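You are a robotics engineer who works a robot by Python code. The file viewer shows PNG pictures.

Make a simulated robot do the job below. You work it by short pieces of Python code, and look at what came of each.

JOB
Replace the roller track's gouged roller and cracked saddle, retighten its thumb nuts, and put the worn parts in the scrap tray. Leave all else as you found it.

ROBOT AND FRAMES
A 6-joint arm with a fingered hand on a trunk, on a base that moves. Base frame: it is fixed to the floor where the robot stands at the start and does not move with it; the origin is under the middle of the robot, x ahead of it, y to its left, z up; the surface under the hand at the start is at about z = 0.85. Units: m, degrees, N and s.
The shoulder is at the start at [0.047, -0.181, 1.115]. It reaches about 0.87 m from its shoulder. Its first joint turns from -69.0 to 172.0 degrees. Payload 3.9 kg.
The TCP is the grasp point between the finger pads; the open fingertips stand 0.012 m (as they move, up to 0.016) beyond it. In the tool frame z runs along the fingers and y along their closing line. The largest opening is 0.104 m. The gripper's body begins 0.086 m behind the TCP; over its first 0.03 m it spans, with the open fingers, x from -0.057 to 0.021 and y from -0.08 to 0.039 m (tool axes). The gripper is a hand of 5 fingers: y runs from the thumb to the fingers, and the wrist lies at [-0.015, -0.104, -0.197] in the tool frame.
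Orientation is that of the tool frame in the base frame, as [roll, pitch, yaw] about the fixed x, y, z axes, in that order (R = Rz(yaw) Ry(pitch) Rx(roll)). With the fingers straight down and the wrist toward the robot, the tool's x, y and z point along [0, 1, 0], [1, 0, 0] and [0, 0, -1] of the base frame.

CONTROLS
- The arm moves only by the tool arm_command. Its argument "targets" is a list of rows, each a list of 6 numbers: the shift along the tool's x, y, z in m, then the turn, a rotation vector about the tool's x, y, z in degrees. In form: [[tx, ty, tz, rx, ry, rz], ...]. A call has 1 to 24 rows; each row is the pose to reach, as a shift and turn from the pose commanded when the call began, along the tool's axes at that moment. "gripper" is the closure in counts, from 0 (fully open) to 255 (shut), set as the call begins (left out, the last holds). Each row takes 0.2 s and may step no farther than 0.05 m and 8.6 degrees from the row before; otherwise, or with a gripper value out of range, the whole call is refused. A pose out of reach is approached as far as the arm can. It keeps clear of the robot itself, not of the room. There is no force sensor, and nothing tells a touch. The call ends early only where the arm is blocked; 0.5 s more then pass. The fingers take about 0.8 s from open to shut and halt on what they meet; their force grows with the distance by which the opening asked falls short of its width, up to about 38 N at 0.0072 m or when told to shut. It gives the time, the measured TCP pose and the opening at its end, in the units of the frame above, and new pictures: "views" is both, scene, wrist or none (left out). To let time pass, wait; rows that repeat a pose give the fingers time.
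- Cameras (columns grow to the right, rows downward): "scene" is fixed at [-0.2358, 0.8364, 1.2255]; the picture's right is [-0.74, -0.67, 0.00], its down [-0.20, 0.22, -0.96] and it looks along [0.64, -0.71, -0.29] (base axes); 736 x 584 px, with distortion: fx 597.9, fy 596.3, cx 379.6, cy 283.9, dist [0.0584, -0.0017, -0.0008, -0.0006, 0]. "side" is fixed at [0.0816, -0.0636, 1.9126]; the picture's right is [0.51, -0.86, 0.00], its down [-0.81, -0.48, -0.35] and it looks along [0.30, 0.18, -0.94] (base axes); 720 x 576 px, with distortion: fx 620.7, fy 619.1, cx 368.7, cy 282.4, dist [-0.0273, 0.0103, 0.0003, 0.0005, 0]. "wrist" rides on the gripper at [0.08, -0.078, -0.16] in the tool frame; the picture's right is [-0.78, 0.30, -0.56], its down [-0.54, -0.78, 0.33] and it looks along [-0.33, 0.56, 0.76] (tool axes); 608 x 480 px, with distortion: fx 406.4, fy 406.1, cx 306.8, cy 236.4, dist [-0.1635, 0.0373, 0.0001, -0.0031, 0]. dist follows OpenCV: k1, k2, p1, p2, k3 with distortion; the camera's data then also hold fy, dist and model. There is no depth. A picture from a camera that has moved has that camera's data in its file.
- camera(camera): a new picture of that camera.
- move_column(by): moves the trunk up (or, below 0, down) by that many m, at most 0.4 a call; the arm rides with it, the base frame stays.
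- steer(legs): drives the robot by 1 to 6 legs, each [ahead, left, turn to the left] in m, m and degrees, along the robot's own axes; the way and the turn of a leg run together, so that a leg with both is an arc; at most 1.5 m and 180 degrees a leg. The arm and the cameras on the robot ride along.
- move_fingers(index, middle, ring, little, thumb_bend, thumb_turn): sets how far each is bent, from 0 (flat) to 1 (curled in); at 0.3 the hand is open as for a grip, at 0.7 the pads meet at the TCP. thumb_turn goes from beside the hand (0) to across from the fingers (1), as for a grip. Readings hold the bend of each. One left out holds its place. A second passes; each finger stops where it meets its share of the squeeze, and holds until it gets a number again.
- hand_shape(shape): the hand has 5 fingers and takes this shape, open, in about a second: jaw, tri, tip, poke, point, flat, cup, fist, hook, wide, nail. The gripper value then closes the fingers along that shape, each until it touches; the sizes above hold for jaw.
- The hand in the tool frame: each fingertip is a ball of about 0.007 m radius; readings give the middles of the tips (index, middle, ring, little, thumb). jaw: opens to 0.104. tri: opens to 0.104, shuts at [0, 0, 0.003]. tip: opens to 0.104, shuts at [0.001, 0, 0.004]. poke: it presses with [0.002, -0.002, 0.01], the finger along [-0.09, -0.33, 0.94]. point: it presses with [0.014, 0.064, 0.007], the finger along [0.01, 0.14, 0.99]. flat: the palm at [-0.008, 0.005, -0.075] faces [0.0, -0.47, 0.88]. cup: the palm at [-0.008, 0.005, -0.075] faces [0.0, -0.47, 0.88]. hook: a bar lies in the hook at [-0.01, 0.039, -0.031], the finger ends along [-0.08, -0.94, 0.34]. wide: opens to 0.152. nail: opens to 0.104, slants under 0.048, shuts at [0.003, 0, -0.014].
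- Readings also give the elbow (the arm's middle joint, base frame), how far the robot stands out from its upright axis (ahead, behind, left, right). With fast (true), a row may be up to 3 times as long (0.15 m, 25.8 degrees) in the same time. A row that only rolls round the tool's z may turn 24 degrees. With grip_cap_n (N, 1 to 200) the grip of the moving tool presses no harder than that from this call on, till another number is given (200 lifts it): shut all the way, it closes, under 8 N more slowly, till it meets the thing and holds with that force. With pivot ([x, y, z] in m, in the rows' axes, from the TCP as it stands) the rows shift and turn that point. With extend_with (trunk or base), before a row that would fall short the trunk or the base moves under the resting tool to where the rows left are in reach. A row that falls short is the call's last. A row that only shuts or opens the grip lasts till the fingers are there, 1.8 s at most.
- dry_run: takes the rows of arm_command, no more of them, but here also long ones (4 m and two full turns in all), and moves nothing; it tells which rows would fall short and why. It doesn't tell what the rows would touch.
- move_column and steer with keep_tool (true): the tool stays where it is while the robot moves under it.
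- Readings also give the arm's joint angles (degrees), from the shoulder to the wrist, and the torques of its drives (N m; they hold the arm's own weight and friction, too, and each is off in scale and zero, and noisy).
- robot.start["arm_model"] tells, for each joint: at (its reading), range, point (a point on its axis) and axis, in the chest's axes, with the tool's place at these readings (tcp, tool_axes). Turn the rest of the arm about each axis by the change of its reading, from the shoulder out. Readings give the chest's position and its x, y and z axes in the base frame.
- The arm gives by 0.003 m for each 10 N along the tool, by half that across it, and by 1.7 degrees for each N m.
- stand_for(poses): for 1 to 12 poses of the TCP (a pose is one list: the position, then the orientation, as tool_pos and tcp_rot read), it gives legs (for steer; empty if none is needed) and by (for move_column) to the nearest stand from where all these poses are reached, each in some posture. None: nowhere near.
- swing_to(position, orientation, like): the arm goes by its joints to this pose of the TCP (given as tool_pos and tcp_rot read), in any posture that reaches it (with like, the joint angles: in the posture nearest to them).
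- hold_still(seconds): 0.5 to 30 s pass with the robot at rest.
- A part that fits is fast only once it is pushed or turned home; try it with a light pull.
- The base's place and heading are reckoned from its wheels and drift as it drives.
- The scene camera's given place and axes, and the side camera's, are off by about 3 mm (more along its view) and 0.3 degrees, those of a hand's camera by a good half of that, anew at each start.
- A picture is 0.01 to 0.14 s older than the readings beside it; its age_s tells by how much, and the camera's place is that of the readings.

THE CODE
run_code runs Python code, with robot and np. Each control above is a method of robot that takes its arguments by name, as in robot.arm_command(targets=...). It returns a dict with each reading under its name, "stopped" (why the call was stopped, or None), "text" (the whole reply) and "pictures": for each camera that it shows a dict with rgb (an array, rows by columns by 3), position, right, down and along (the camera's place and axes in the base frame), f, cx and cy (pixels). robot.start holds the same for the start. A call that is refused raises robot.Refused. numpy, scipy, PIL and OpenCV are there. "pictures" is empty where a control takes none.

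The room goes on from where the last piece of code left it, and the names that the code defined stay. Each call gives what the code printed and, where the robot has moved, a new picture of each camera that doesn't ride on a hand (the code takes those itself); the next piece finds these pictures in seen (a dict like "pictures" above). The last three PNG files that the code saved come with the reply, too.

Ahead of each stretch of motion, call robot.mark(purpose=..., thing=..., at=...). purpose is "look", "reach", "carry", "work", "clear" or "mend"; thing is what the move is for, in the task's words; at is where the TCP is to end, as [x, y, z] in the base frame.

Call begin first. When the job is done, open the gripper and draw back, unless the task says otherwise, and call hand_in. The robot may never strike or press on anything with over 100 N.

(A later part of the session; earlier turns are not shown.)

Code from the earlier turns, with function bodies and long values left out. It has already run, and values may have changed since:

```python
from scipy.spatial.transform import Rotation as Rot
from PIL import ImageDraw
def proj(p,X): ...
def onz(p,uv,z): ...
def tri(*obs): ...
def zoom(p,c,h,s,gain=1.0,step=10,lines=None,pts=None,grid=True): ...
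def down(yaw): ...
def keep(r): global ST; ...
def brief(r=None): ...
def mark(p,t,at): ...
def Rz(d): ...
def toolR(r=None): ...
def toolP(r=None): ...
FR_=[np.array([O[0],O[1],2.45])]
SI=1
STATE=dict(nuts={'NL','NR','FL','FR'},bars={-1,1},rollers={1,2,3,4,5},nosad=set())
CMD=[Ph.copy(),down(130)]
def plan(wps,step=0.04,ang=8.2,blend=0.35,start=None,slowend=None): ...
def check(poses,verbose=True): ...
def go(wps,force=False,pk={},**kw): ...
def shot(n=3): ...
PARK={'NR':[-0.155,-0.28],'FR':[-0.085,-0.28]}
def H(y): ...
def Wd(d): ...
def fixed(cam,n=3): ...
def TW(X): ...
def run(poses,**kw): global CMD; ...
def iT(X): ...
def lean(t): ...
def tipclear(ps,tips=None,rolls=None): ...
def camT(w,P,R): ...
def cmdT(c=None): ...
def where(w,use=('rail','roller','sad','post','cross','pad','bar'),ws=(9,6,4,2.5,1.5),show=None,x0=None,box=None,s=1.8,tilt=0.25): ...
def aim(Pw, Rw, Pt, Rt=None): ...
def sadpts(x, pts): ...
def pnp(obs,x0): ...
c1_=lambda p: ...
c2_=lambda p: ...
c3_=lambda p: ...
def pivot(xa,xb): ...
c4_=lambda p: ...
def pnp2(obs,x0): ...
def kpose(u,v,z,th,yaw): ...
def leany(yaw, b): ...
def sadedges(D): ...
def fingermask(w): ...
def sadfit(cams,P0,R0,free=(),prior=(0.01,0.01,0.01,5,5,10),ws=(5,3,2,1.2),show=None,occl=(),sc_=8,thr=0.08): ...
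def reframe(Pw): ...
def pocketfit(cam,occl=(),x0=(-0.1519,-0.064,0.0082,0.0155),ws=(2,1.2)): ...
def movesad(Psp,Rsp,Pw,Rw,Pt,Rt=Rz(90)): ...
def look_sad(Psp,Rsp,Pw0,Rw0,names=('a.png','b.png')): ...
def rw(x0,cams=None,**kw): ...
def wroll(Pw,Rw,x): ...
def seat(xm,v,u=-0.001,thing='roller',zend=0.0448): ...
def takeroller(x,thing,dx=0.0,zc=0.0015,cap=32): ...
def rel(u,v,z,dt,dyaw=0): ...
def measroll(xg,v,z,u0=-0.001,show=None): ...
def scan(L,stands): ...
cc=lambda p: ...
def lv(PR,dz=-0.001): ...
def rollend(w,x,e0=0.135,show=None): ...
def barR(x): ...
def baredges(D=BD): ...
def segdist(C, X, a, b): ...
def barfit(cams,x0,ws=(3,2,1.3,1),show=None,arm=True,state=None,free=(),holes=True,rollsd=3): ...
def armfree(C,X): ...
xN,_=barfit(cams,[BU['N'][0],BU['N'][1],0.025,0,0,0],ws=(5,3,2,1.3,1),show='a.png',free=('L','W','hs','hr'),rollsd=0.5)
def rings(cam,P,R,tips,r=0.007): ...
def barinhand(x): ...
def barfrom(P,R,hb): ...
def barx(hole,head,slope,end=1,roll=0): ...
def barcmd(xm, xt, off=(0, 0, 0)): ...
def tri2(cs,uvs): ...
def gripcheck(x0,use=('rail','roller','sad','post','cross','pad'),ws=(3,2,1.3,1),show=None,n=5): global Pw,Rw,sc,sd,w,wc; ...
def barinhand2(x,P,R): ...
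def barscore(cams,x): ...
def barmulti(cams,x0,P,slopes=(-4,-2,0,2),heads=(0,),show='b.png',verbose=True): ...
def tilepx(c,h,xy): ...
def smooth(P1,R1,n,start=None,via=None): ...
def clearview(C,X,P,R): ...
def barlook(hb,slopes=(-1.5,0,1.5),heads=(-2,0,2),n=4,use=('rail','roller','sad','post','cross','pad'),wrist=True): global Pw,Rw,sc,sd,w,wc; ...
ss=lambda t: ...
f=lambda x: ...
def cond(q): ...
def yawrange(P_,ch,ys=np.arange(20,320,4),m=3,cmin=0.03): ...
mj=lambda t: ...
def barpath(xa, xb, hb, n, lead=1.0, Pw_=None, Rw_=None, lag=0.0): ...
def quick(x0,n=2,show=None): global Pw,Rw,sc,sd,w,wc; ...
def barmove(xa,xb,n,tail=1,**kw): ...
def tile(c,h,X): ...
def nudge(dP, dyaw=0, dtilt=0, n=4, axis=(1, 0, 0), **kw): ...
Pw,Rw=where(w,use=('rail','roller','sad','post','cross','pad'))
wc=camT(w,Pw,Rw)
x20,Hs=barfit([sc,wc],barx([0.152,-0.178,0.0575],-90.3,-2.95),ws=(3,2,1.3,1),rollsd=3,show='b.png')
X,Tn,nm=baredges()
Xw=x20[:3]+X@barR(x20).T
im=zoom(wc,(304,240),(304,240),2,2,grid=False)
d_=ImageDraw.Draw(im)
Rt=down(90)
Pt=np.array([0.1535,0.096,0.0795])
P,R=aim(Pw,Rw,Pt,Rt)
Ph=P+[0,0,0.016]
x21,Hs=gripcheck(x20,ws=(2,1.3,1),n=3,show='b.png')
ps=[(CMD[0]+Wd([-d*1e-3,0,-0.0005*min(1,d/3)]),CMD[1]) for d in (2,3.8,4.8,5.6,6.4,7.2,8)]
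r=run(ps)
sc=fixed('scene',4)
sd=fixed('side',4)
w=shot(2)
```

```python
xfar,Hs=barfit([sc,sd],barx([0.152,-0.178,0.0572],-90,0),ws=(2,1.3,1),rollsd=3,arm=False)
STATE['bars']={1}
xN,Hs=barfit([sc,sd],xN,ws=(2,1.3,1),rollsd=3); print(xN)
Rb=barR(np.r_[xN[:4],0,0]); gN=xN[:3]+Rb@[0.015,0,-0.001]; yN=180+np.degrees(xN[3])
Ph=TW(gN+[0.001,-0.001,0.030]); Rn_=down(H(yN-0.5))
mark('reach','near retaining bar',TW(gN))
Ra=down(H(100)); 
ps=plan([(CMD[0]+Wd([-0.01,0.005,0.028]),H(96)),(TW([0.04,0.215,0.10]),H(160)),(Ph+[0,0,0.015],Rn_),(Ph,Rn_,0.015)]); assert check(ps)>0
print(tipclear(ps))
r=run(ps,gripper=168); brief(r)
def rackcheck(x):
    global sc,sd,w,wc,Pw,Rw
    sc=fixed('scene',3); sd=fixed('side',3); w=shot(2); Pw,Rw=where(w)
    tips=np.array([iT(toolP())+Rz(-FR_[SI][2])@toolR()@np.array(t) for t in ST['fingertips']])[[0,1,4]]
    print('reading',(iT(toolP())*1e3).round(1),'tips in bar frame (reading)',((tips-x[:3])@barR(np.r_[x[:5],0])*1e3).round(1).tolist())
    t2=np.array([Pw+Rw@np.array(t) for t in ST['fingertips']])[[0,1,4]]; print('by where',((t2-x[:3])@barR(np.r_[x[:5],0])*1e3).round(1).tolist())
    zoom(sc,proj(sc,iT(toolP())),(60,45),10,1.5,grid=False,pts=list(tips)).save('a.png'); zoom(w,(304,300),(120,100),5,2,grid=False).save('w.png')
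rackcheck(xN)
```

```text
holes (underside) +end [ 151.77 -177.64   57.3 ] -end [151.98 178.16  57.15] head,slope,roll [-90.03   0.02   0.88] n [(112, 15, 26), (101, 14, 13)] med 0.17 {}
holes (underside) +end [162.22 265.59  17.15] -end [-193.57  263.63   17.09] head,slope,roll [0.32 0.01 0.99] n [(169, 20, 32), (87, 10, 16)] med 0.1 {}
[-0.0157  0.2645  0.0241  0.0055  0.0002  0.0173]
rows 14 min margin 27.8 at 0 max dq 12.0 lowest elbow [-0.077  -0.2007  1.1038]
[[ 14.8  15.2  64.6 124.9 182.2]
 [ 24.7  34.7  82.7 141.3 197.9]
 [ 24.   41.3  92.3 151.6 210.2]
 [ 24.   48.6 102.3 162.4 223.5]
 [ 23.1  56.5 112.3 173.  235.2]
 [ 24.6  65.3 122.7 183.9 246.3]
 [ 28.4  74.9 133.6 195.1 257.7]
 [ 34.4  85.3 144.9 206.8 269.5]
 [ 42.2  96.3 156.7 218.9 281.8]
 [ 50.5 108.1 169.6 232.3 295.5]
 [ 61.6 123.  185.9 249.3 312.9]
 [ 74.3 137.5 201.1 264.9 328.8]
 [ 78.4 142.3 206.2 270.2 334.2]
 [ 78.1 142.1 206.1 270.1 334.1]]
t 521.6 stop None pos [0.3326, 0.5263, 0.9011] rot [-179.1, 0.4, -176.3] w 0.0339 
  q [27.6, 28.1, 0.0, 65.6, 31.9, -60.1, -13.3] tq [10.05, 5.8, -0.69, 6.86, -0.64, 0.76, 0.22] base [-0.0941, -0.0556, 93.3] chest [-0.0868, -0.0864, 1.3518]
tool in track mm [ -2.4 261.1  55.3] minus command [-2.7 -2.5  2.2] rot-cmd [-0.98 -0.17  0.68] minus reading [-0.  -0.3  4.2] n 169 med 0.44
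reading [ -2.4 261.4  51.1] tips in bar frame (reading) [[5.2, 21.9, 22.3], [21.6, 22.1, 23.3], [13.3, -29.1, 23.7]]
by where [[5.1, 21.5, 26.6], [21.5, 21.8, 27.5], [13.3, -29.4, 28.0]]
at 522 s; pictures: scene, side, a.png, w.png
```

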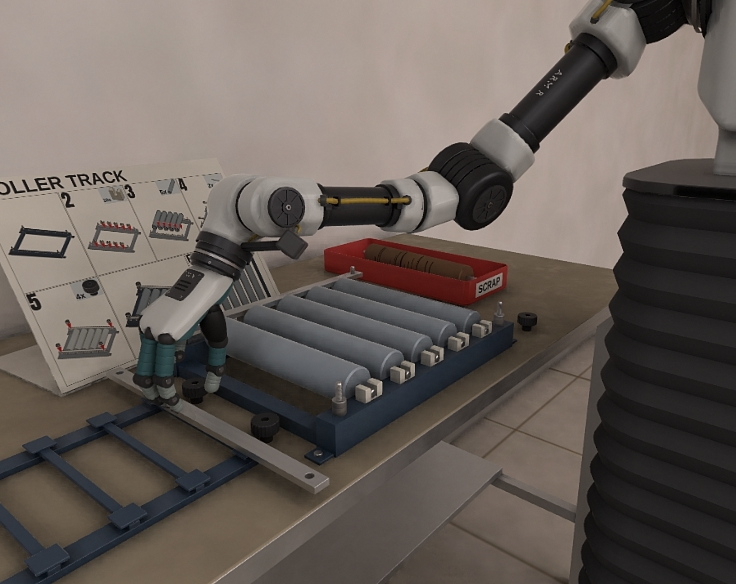

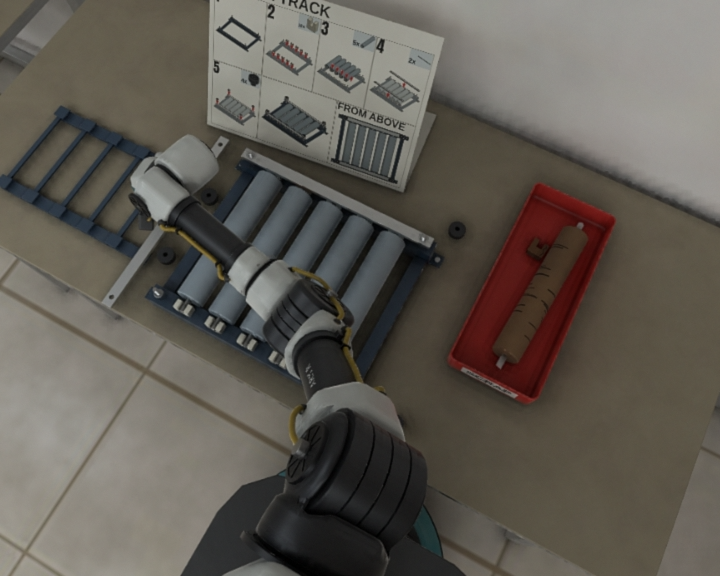

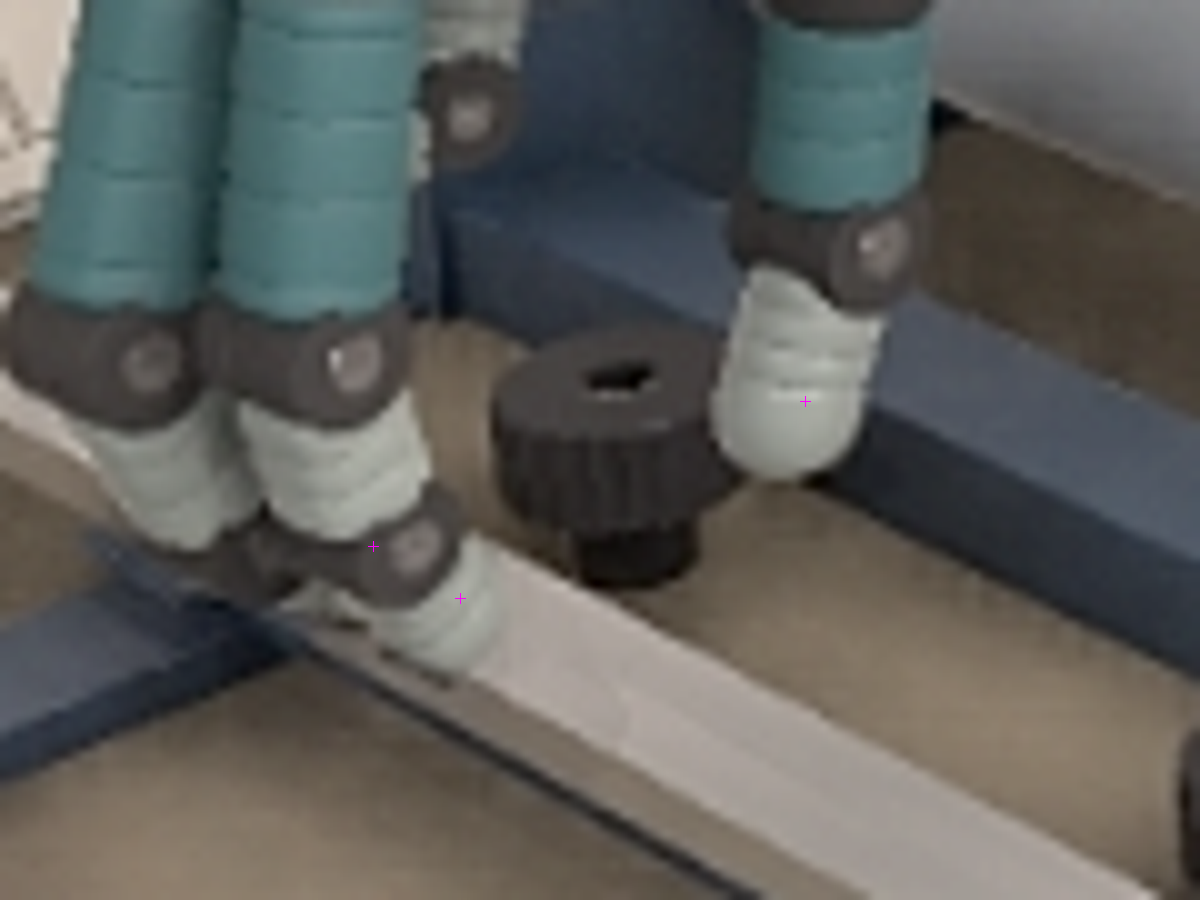

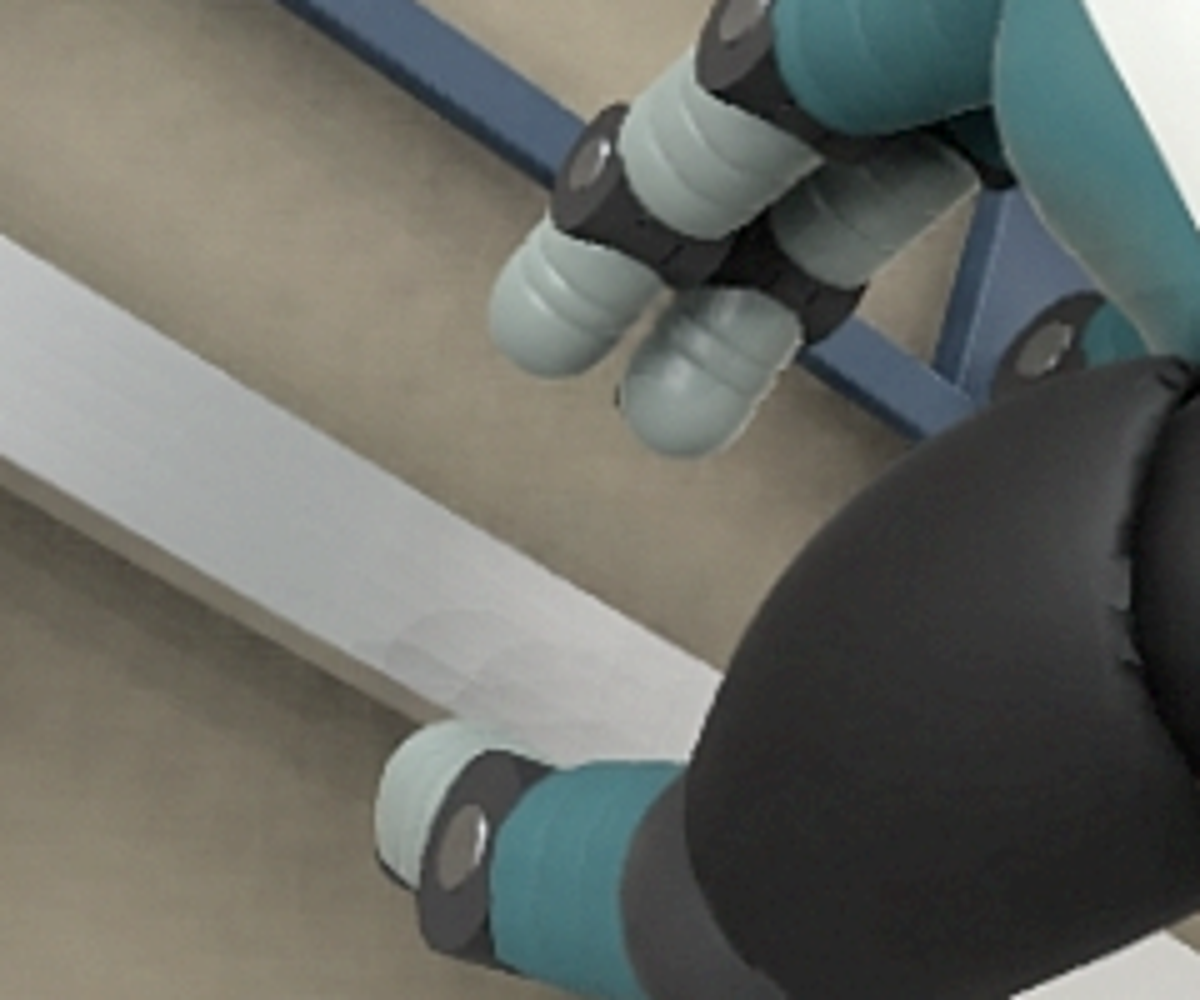

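```python
r=go([(CMD[0]+Wd([0.0008,0.0028,-0.010]),CMD[1],0.012),(CMD[0]+Wd([0.0008,0.0028,-0.0268]),CMD[1],0.010)]); brief(r)
rackcheck(xN)
```

```text
rows 4 min margin 50.0 at 3 max dq 3.0 lowest elbow [-0.1221 -0.1218  1.1108]
t 523.0 stop None pos [0.3339, 0.5292, 0.8743] rot [-179.2, 0.6, -176.4] w 0.0339 
  q [29.0, 26.7, 0.0, 59.0, 32.1, -55.5, -16.5] tq [10.83, 5.38, -0.41, 6.67, -0.65, 0.73, 0.2] base [-0.0941, -0.0556, 93.3] chest [-0.0868, -0.0863, 1.3518]
tool in track mm [ -1.1 265.7  24.9] minus command [-2.3 -0.7 -1.4] rot-cmd [-0.78 -0.4   0.49] minus reading [-0.2  1.5  0.6] n 194 med 0.27
reading [ -0.9 264.2  24.3] tips in bar frame (reading) [[6.7, 24.7, -4.5], [23.1, 24.9, -3.4], [14.8, -26.3, -3.2]]
by where [[6.5, 26.1, -3.8], [22.9, 26.3, -2.8], [14.6, -24.9, -2.5]]
at 523 s; pictures: scene, side, a.png, w.png
```

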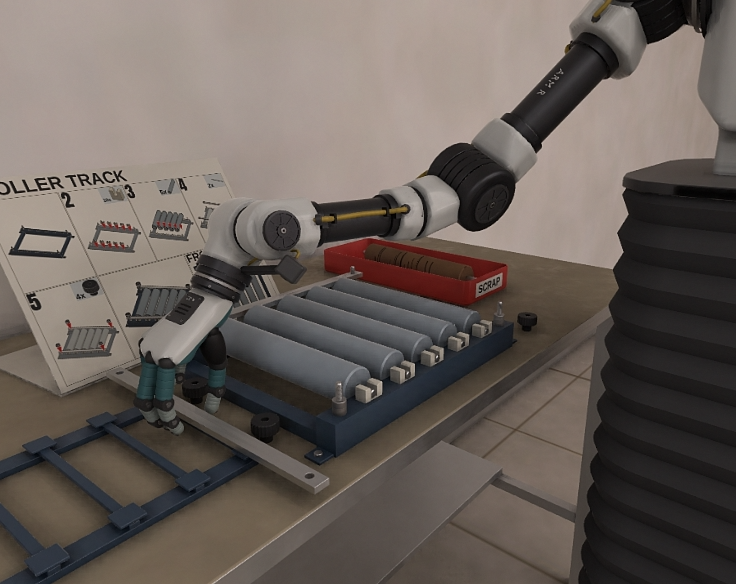

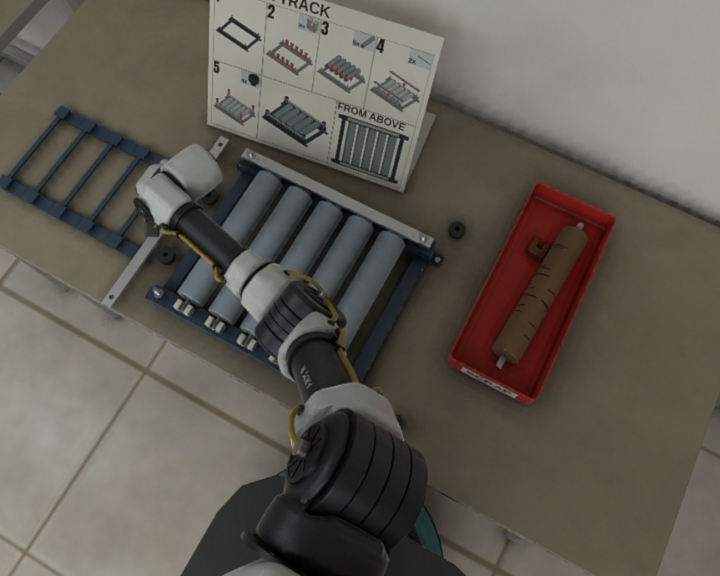

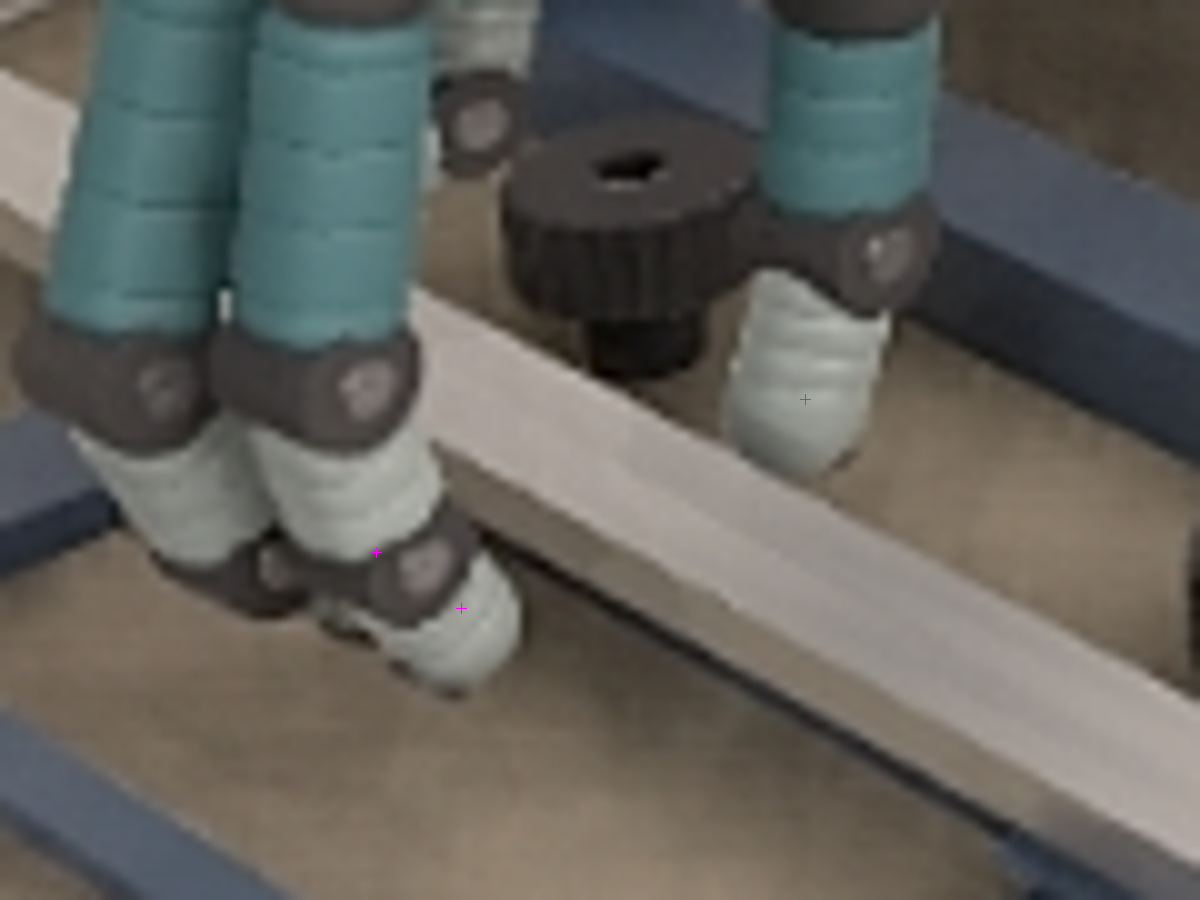

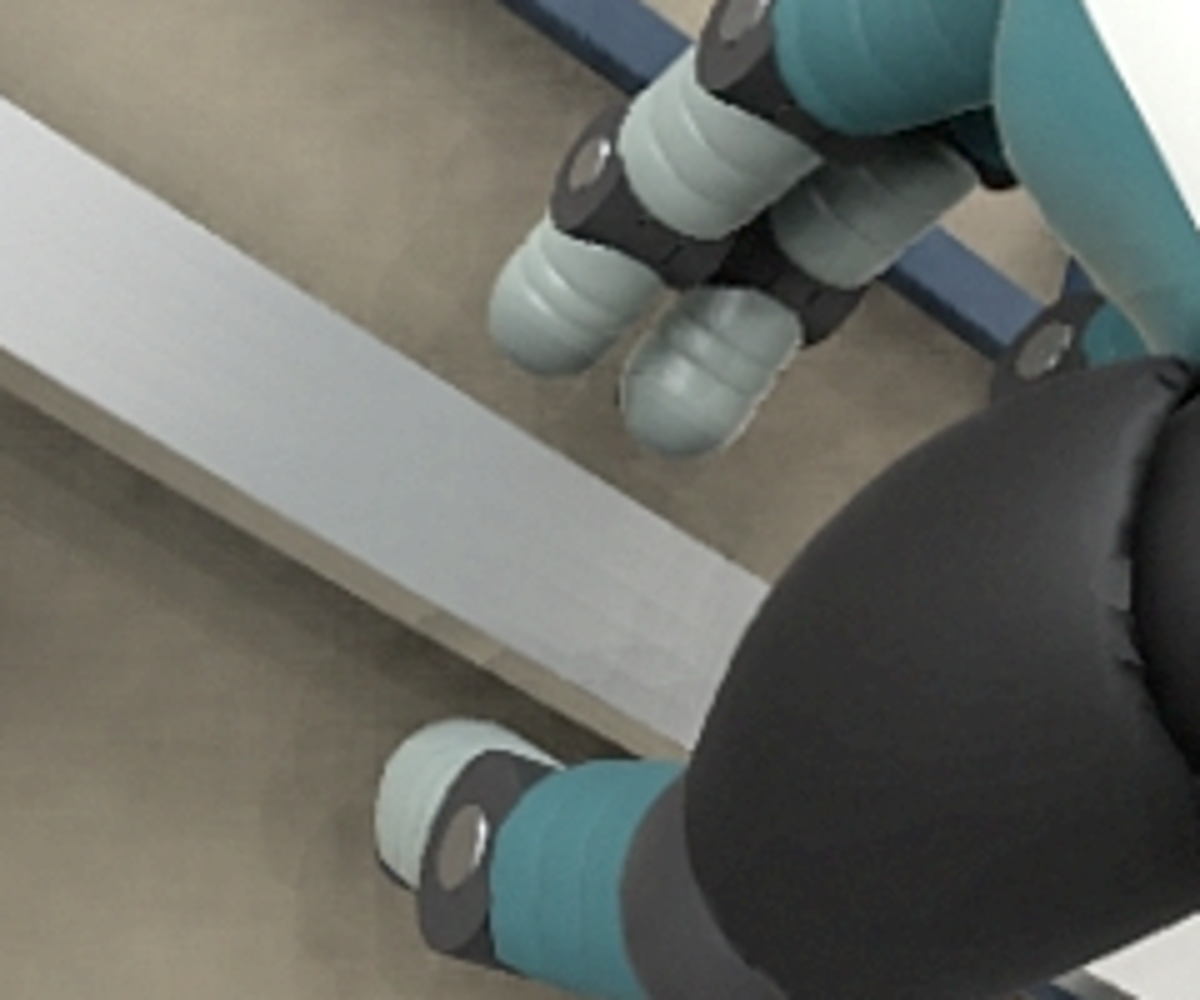

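```python
r=run(smooth(CMD[0]+Wd([0,0,-0.0017]),CMD[1],2)); print(iT(toolP()))
ps=[(CMD[0]+[0,0,e],CMD[1]) for e in (0.0001,0.0002,0.0001,0)]
r=run(ps,gripper=225); brief(r); print(np.array(ST['fingertips'])[[0,1,4]]*1e3)
sc=fixed('scene',3); sd=fixed('side',3); xN2,Hs=barfit([sc,sd],xN,ws=(3,2,1.3,1),rollsd=3)
rackcheck(xN2)
```

```text
[-0.001   0.2628  0.0206]
t 525.6 stop None pos [0.3353, 0.5288, 0.87] rot [-179.2, 0.7, -176.1] w 0.0173 
  q [29.7, 26.6, 0.0, 57.5, 32.4, -55.0, -17.6] tq [12.25, 5.59, -0.54, 8.14, -0.27, 1.07, 0.33] base [-0.0941, -0.0557, 93.3] chest [-0.0863, -0.0865, 1.3518]
[[  8.5  12.7   3.2]
 [ -8.6  15.5   3.2]
 [ -2.5 -15.9   1.8]]
holes (underside) +end [160.12 263.84  18.78] -end [-195.67  266.2    19.46] head,slope,roll [-0.38 -0.11  1.66] n [(37, 5, 9), (7, 14, 0)] med 0.23 {}
tool in track mm [  0.4 266.4  21.7] minus command [-0.7  0.1 -3. ] rot-cmd [-0.83 -0.4   0.72] minus reading [-0.   2.7  1.7] n 198 med 0.34
reading [  0.5 263.7  20. ] tips in bar frame (reading) [[9.6, 11.5, -9.6], [26.6, 14.6, -9.4], [21.0, -16.8, -7.6]]
by where [[9.5, 14.3, -7.9], [26.6, 17.3, -7.8], [20.9, -14.1, -6.0]]
at 526 s; pictures: scene, side, a.png, w.png
```

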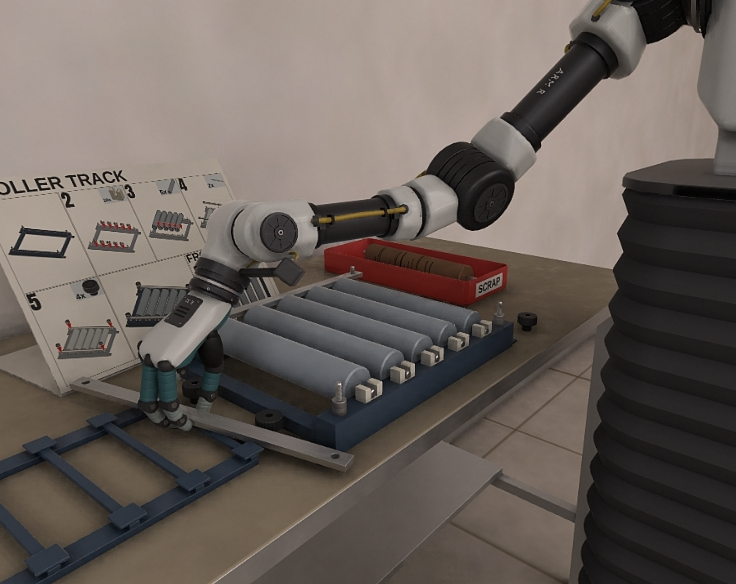

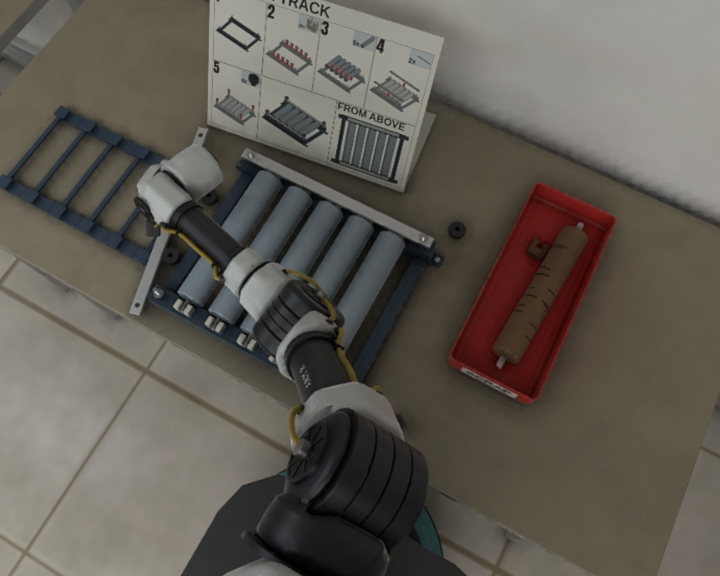

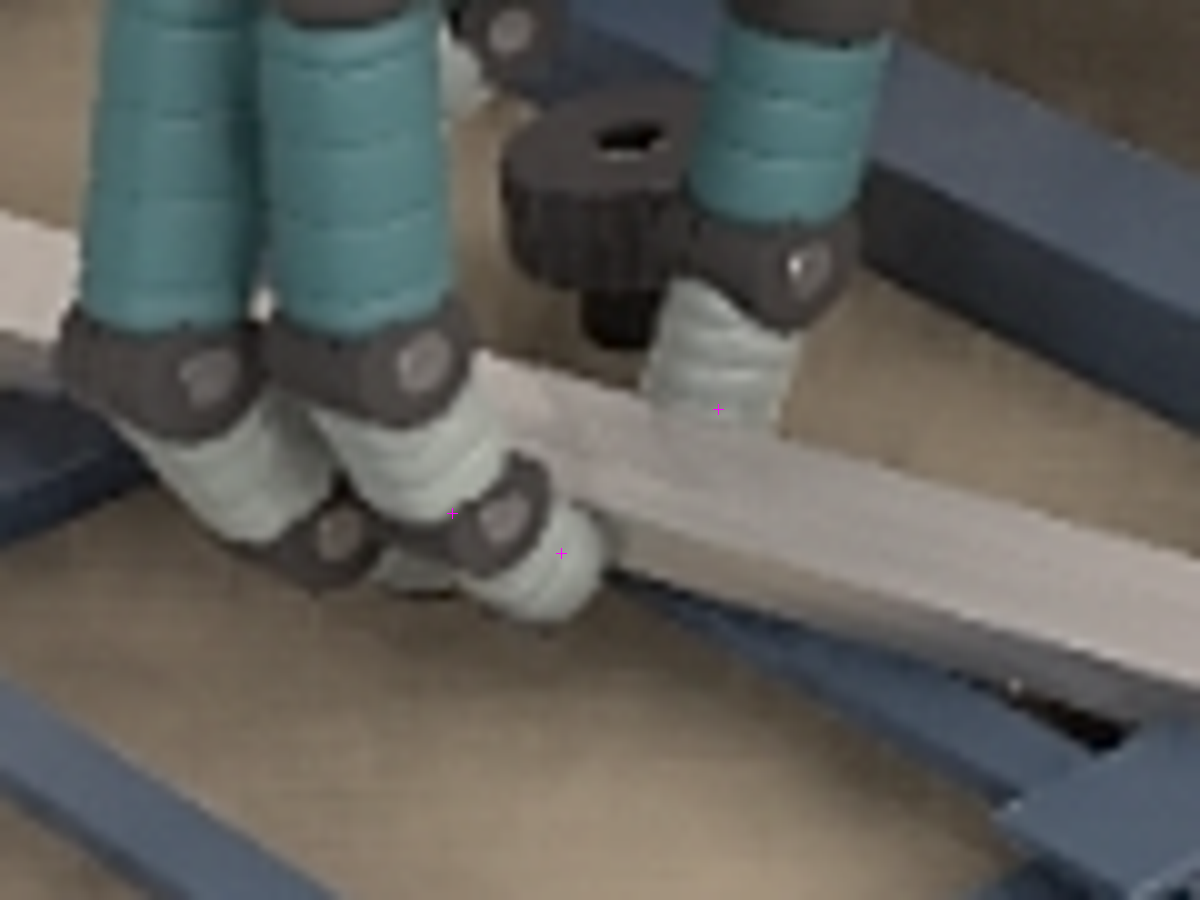

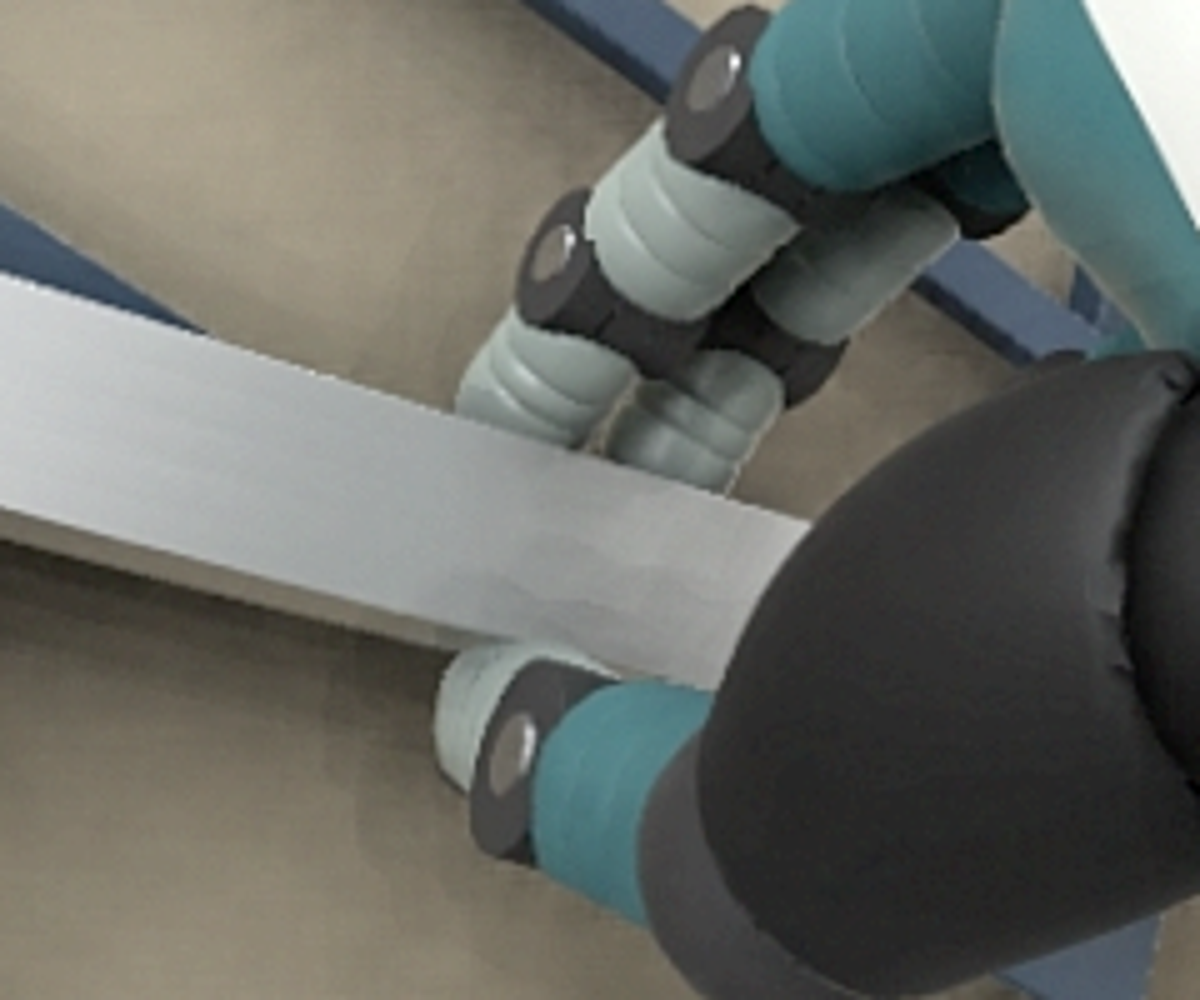

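```python
zoom(sc,(215,425),(150,60),5,1.6,grid=False).save('a.png')
xN2,Hs=barmulti([sc,sd],xN,iT(toolP()),(0,),(10,11,12,13,14,15),verbose=True)
tips=np.array([iT(toolP())+[0,0.0015,0.0005]+Rz(-FR_[SI][2])@toolR()@np.array(t) for t in ST['fingertips']])[[0,1,4]]
print(((tips-xN2[:3])@barR(xN2)*1e3).round(1).tolist(),xN2)
zoom(w,(304,240),(304,240),2,2,grid=False).save('w.png')
```

```text
0 10 [73, 15] [[157.5, 297.5, 20.2], [-190.8, 224.9, 18.2]] [11.77  0.31 -2.73]
0 11 [75, 27] [[160.8, 295.2, 14.7], [-187.1, 221.1, 14.6]] [12.03  0.   -2.64]
0 12 [145, 20] [[161.1, 301.3, 14.7], [-185.0, 218.9, 12.8]] [13.39  0.3  -2.29]
0 13 [150, 43] [[162.1, 303.6, 16.2], [-182.9, 216.9, 10.9]] [14.1   0.84 -2.45]
0 14 [59, 49] [[160.1, 308.7, 17.4], [-183.4, 216.2, 15.2]] [15.06  0.35  7.5 ]
0 15 [59, 46] [[160.2, 308.2, 17.2], [-183.5, 216.2, 15.3]] [14.98  0.31  7.09]
holes (underside) +end [162.13 303.56  16.17] -end [-182.92  216.92   10.94] head,slope,roll [14.1   0.84 -2.49] n [(122, 14, 21), (34, 11, 16)] med 0.16 {}
[[6.5, 16.3, -2.9], [23.8, 15.0, -3.1], [10.6, -14.1, -2.4]] [-0.0106  0.2605  0.0205  0.246   0.0147 -0.0435]
at 526 s; pictures: a.png, b.png, w.png
```

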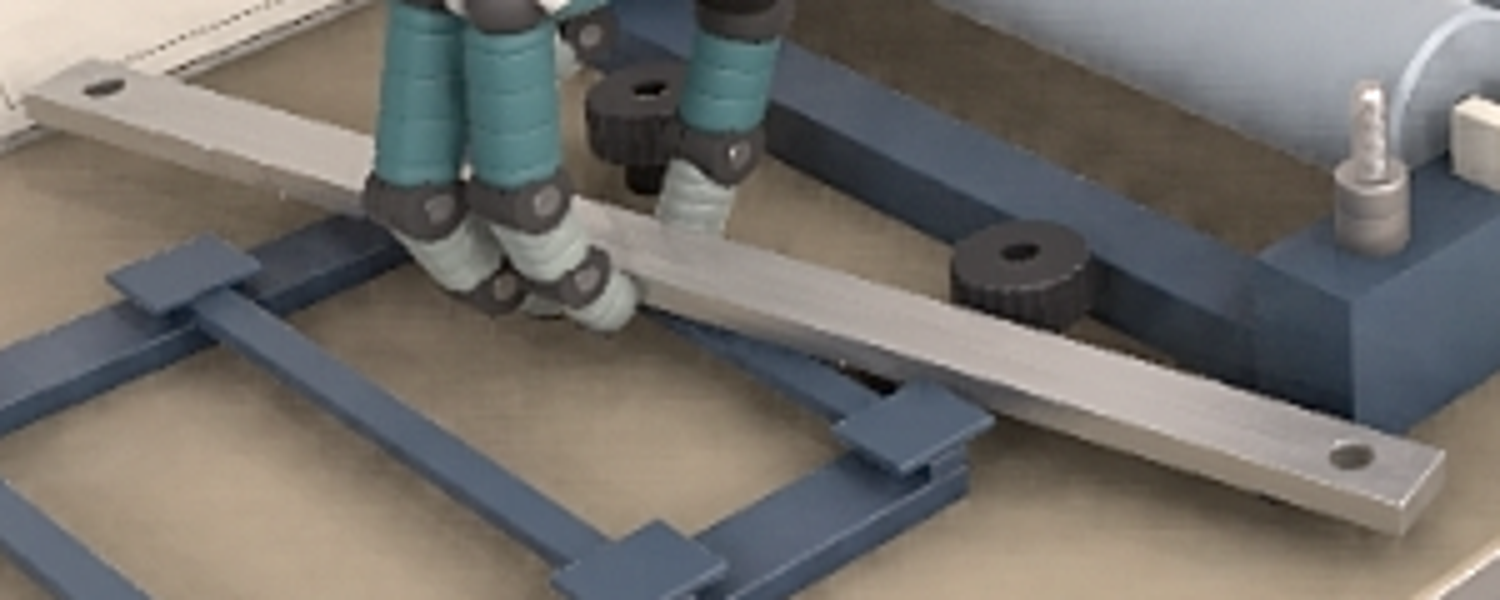

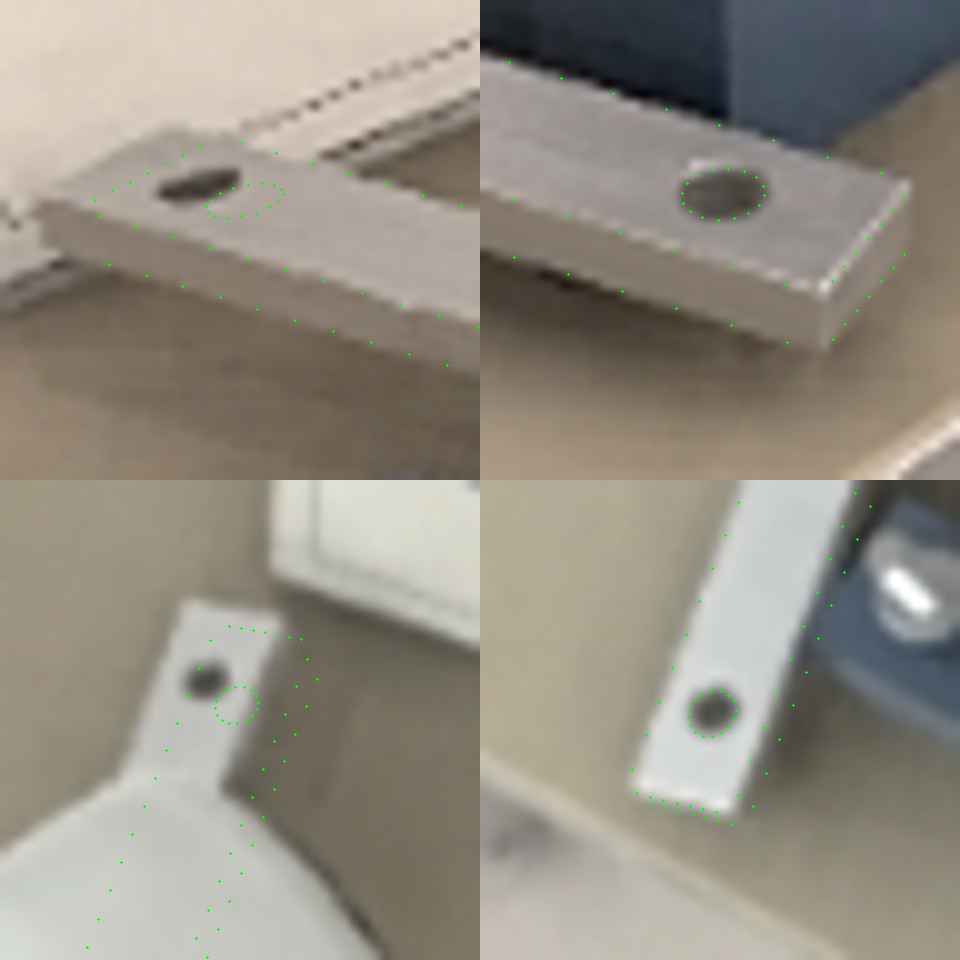

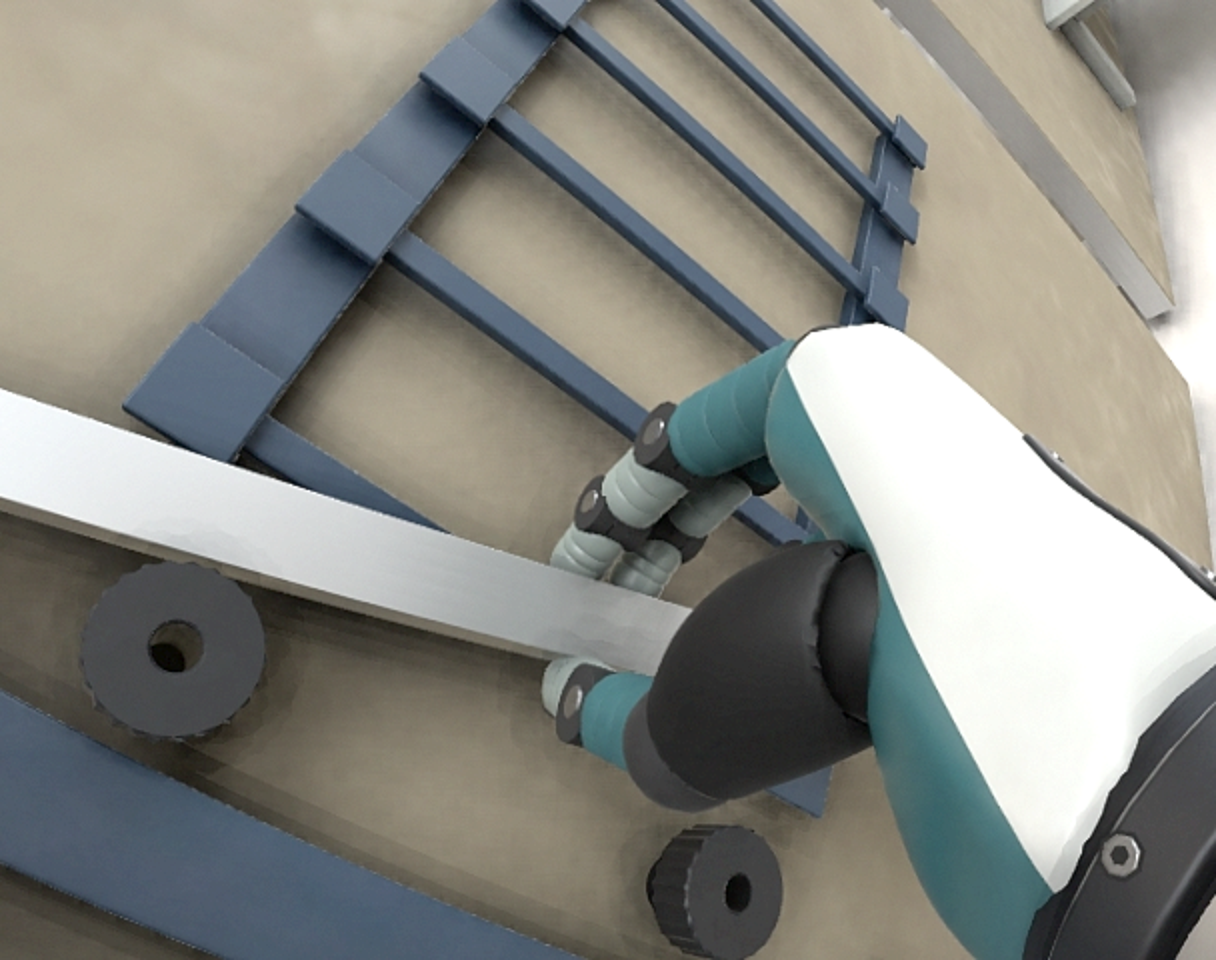

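```python
h0,h1=Hs.copy()
A_,e=tri((sc,tilepx(sc,h0,(199,186))),(sd,tilepx(sd,h0,(205,680-480)))); B_,e2=tri((sc,tilepx(sc,h1,(724-480,195))),(sd,tilepx(sd,h1,(713-480,711-480)))); print(A_,e,B_,e2,np.linalg.norm(A_-B_))
d=A_-B_; x0=np.r_[(A_+B_)/2,np.arctan2(d[1],d[0]),np.arcsin(d[2]/np.linalg.norm(d)),0]
wc=camT(w,Pw,Rw); wc['mask']=w['mask']
xN2,Hs=barfit([sc,sd],x0,ws=(2,1.3,1),rollsd=5,show='b.png'); print(xN2,barscore([sc,sd,wc],xN2))
xN3,Hs=barfit([sc,sd,wc],xN2,ws=(2,1.3,1),rollsd=5); print(barscore([sc,sd,wc],xN3))
for P_,R_ in ((iT(toolP())+[0,0.0015,0.0005],Rz(-FR_[SI][2])@toolR()),(Pw,Rw)):
    tips=np.array([P_+R_@np.array(t) for t in ST['fingertips']])[[0,1,4]]; print(((tips-xN2[:3])@barR(xN2)*1e3).round(1).tolist(),tips[:,2])
print(onz(sc,(65+1020/5-.5,365+252/5-.5),0.026),onz(wc,(176/2,646/2),0.026),onz(wc,(738/2,892/2),0.026),PARK)
```

```text
[0.1616 0.3095 0.0278] [array([-0.3, -0.2]), array([0.1, 0.2])] [-0.1828  0.2172  0.0179] [array([-0.3, -0.1]), array([0. , 0.2])] 0.35667717809807337
holes (underside) +end [160.85 309.2   20.74] -end [-182.6   216.82   10.74] head,slope,roll [15.06  1.61 -2.05] n [(124, 20, 32), (48, 13, 16)] med 0.12 {}
[-0.0111  0.2632  0.0227  0.2628  0.0281 -0.0358] [171, 68, 42]
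holes (underside) +end [160.91 309.04  20.7 ] -end [-182.56  216.73   10.73] head,slope,roll [15.04  1.61 -2.76] n [(124, 20, 32), (48, 13, 16), (51, 0, 0)] med 0.14 {}
[172, 68, 42]
[[6.5, 13.5, -5.4], [23.8, 12.0, -5.8], [10.1, -16.9, -4.7]] [0.017  0.0172 0.019 ]
[[6.8, 14.7, -4.2], [24.1, 13.1, -4.6], [10.4, -15.8, -3.5]] [0.0182 0.0183 0.0201]
[-0.0766  0.2156  0.026 ] [-0.0771  0.2161  0.026 ] [0.0601 0.2221 0.026 ] {'NR': [-0.155, -0.28], 'FR': [0.215, -0.22], 'FL': [0.06, 0.226], 'NL': [-0.082, 0.223]}
at 526 s; pictures: b.png
```

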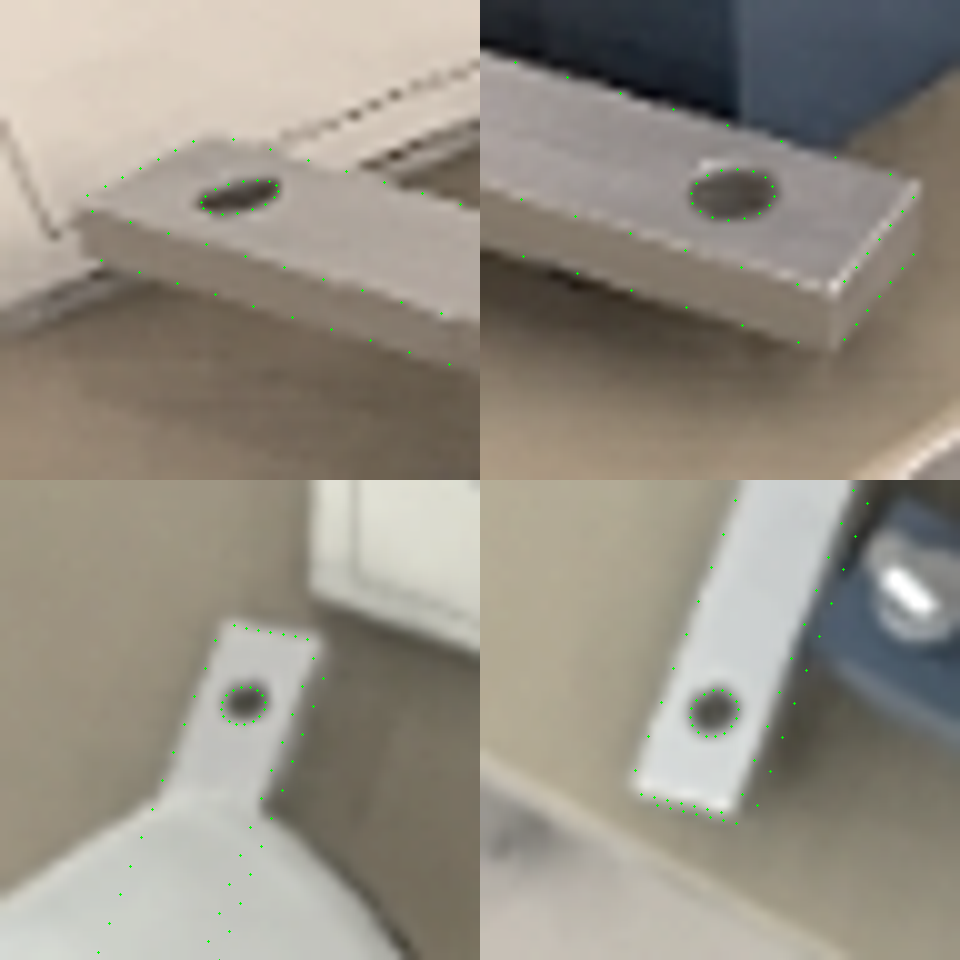

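```python
PARK['NL']=[-0.077,0.216]; PARK['FL']=[0.060,0.2221]; STATE['parked']=set()
mark('carry','near retaining bar',TW([-0.152,0.015,0.078]))
Pc,Rc=cmdT(); ps=[]; yb=barR(xN2)[:,1]
for t in np.arange(1,13)/12:
    dR=Rot.from_rotvec(yb*4.5*mj(t/0.9),degrees=True).as_matrix()@Rz(13.5*mj(t/0.55))
    P=Pc+[0,0.0015*mj(t/0.55),0.030*mj((t-0.35)/0.65)]
    ps.append((TW(P),Rz(FR_[SI][2])@dR@Rc))
print((Rot.from_rotvec(yb*4.5,degrees=True).as_matrix()@barR(xN2))[:,0]); assert check(ps)>0
r=run(ps); brief(r); print(np.array(ST['fingertips'])[[0,1,4]]*1e3)
sc=fixed('scene',3); sd=fixed('side',3); w=shot(2)
x0=xN2+[0,0,0.031,-0.02,-0.02,0.03]
xN4,Hs=barmulti([sc,sd],x0,iT(toolP()),(-2,0,2),(-3,-1.5,0,1.5),verbose=False); print(barscore([sc,sd],xN4),xN4)
rackcheck(xN4)
```

```text
[ 0.9652  0.2567 -0.0503]
rows 12 min margin 43.6 at 5 max dq 6.0 lowest elbow [-0.1284 -0.1136  1.1122]
t 529.3 stop None pos [0.3326, 0.5311, 0.9005] rot [-178.8, -4.2, -162.8] w 0.0165 
  q [35.7, 30.6, 0.0, 53.2, 47.5, -64.4, -35.0] tq [11.96, 6.54, -0.63, 7.34, -0.3, 0.63, 0.22] base [-0.0941, -0.0556, 93.3] chest [-0.088, -0.085, 1.3516]
[[  7.5  14.2   4.1]
 [ -8.4  14.3   3.3]
 [  0.8 -15.1   2.5]]
holes (underside) +end [155.89 313.66  57.32] -end [-185.58  216.33   34.67] head,slope,roll [15.91  3.65 -3.45] n [(118, 21, 32), (71, 13, 16)] med 0.14 {}
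[170, 89] [-0.0154  0.2653  0.053   0.2777  0.0637 -0.0602]
tool in track mm [ -1.9 268.2  52.3] minus command [-3.   0.3 -2.3] rot-cmd [-0.8  -0.5   0.79] minus reading [0.2 2.  1.8] n 254 med 0.24
reading [ -2.1 266.2  50.5] tips in bar frame (reading) [[5.3, 11.6, -6.7], [21.2, 11.2, -8.0], [11.2, -17.9, -5.3]]
by where [[6.2, 13.5, -4.9], [22.1, 13.0, -6.3], [12.1, -16.0, -3.6]]
at 529 s; pictures: scene, side, b.png, a.png, w.png
```

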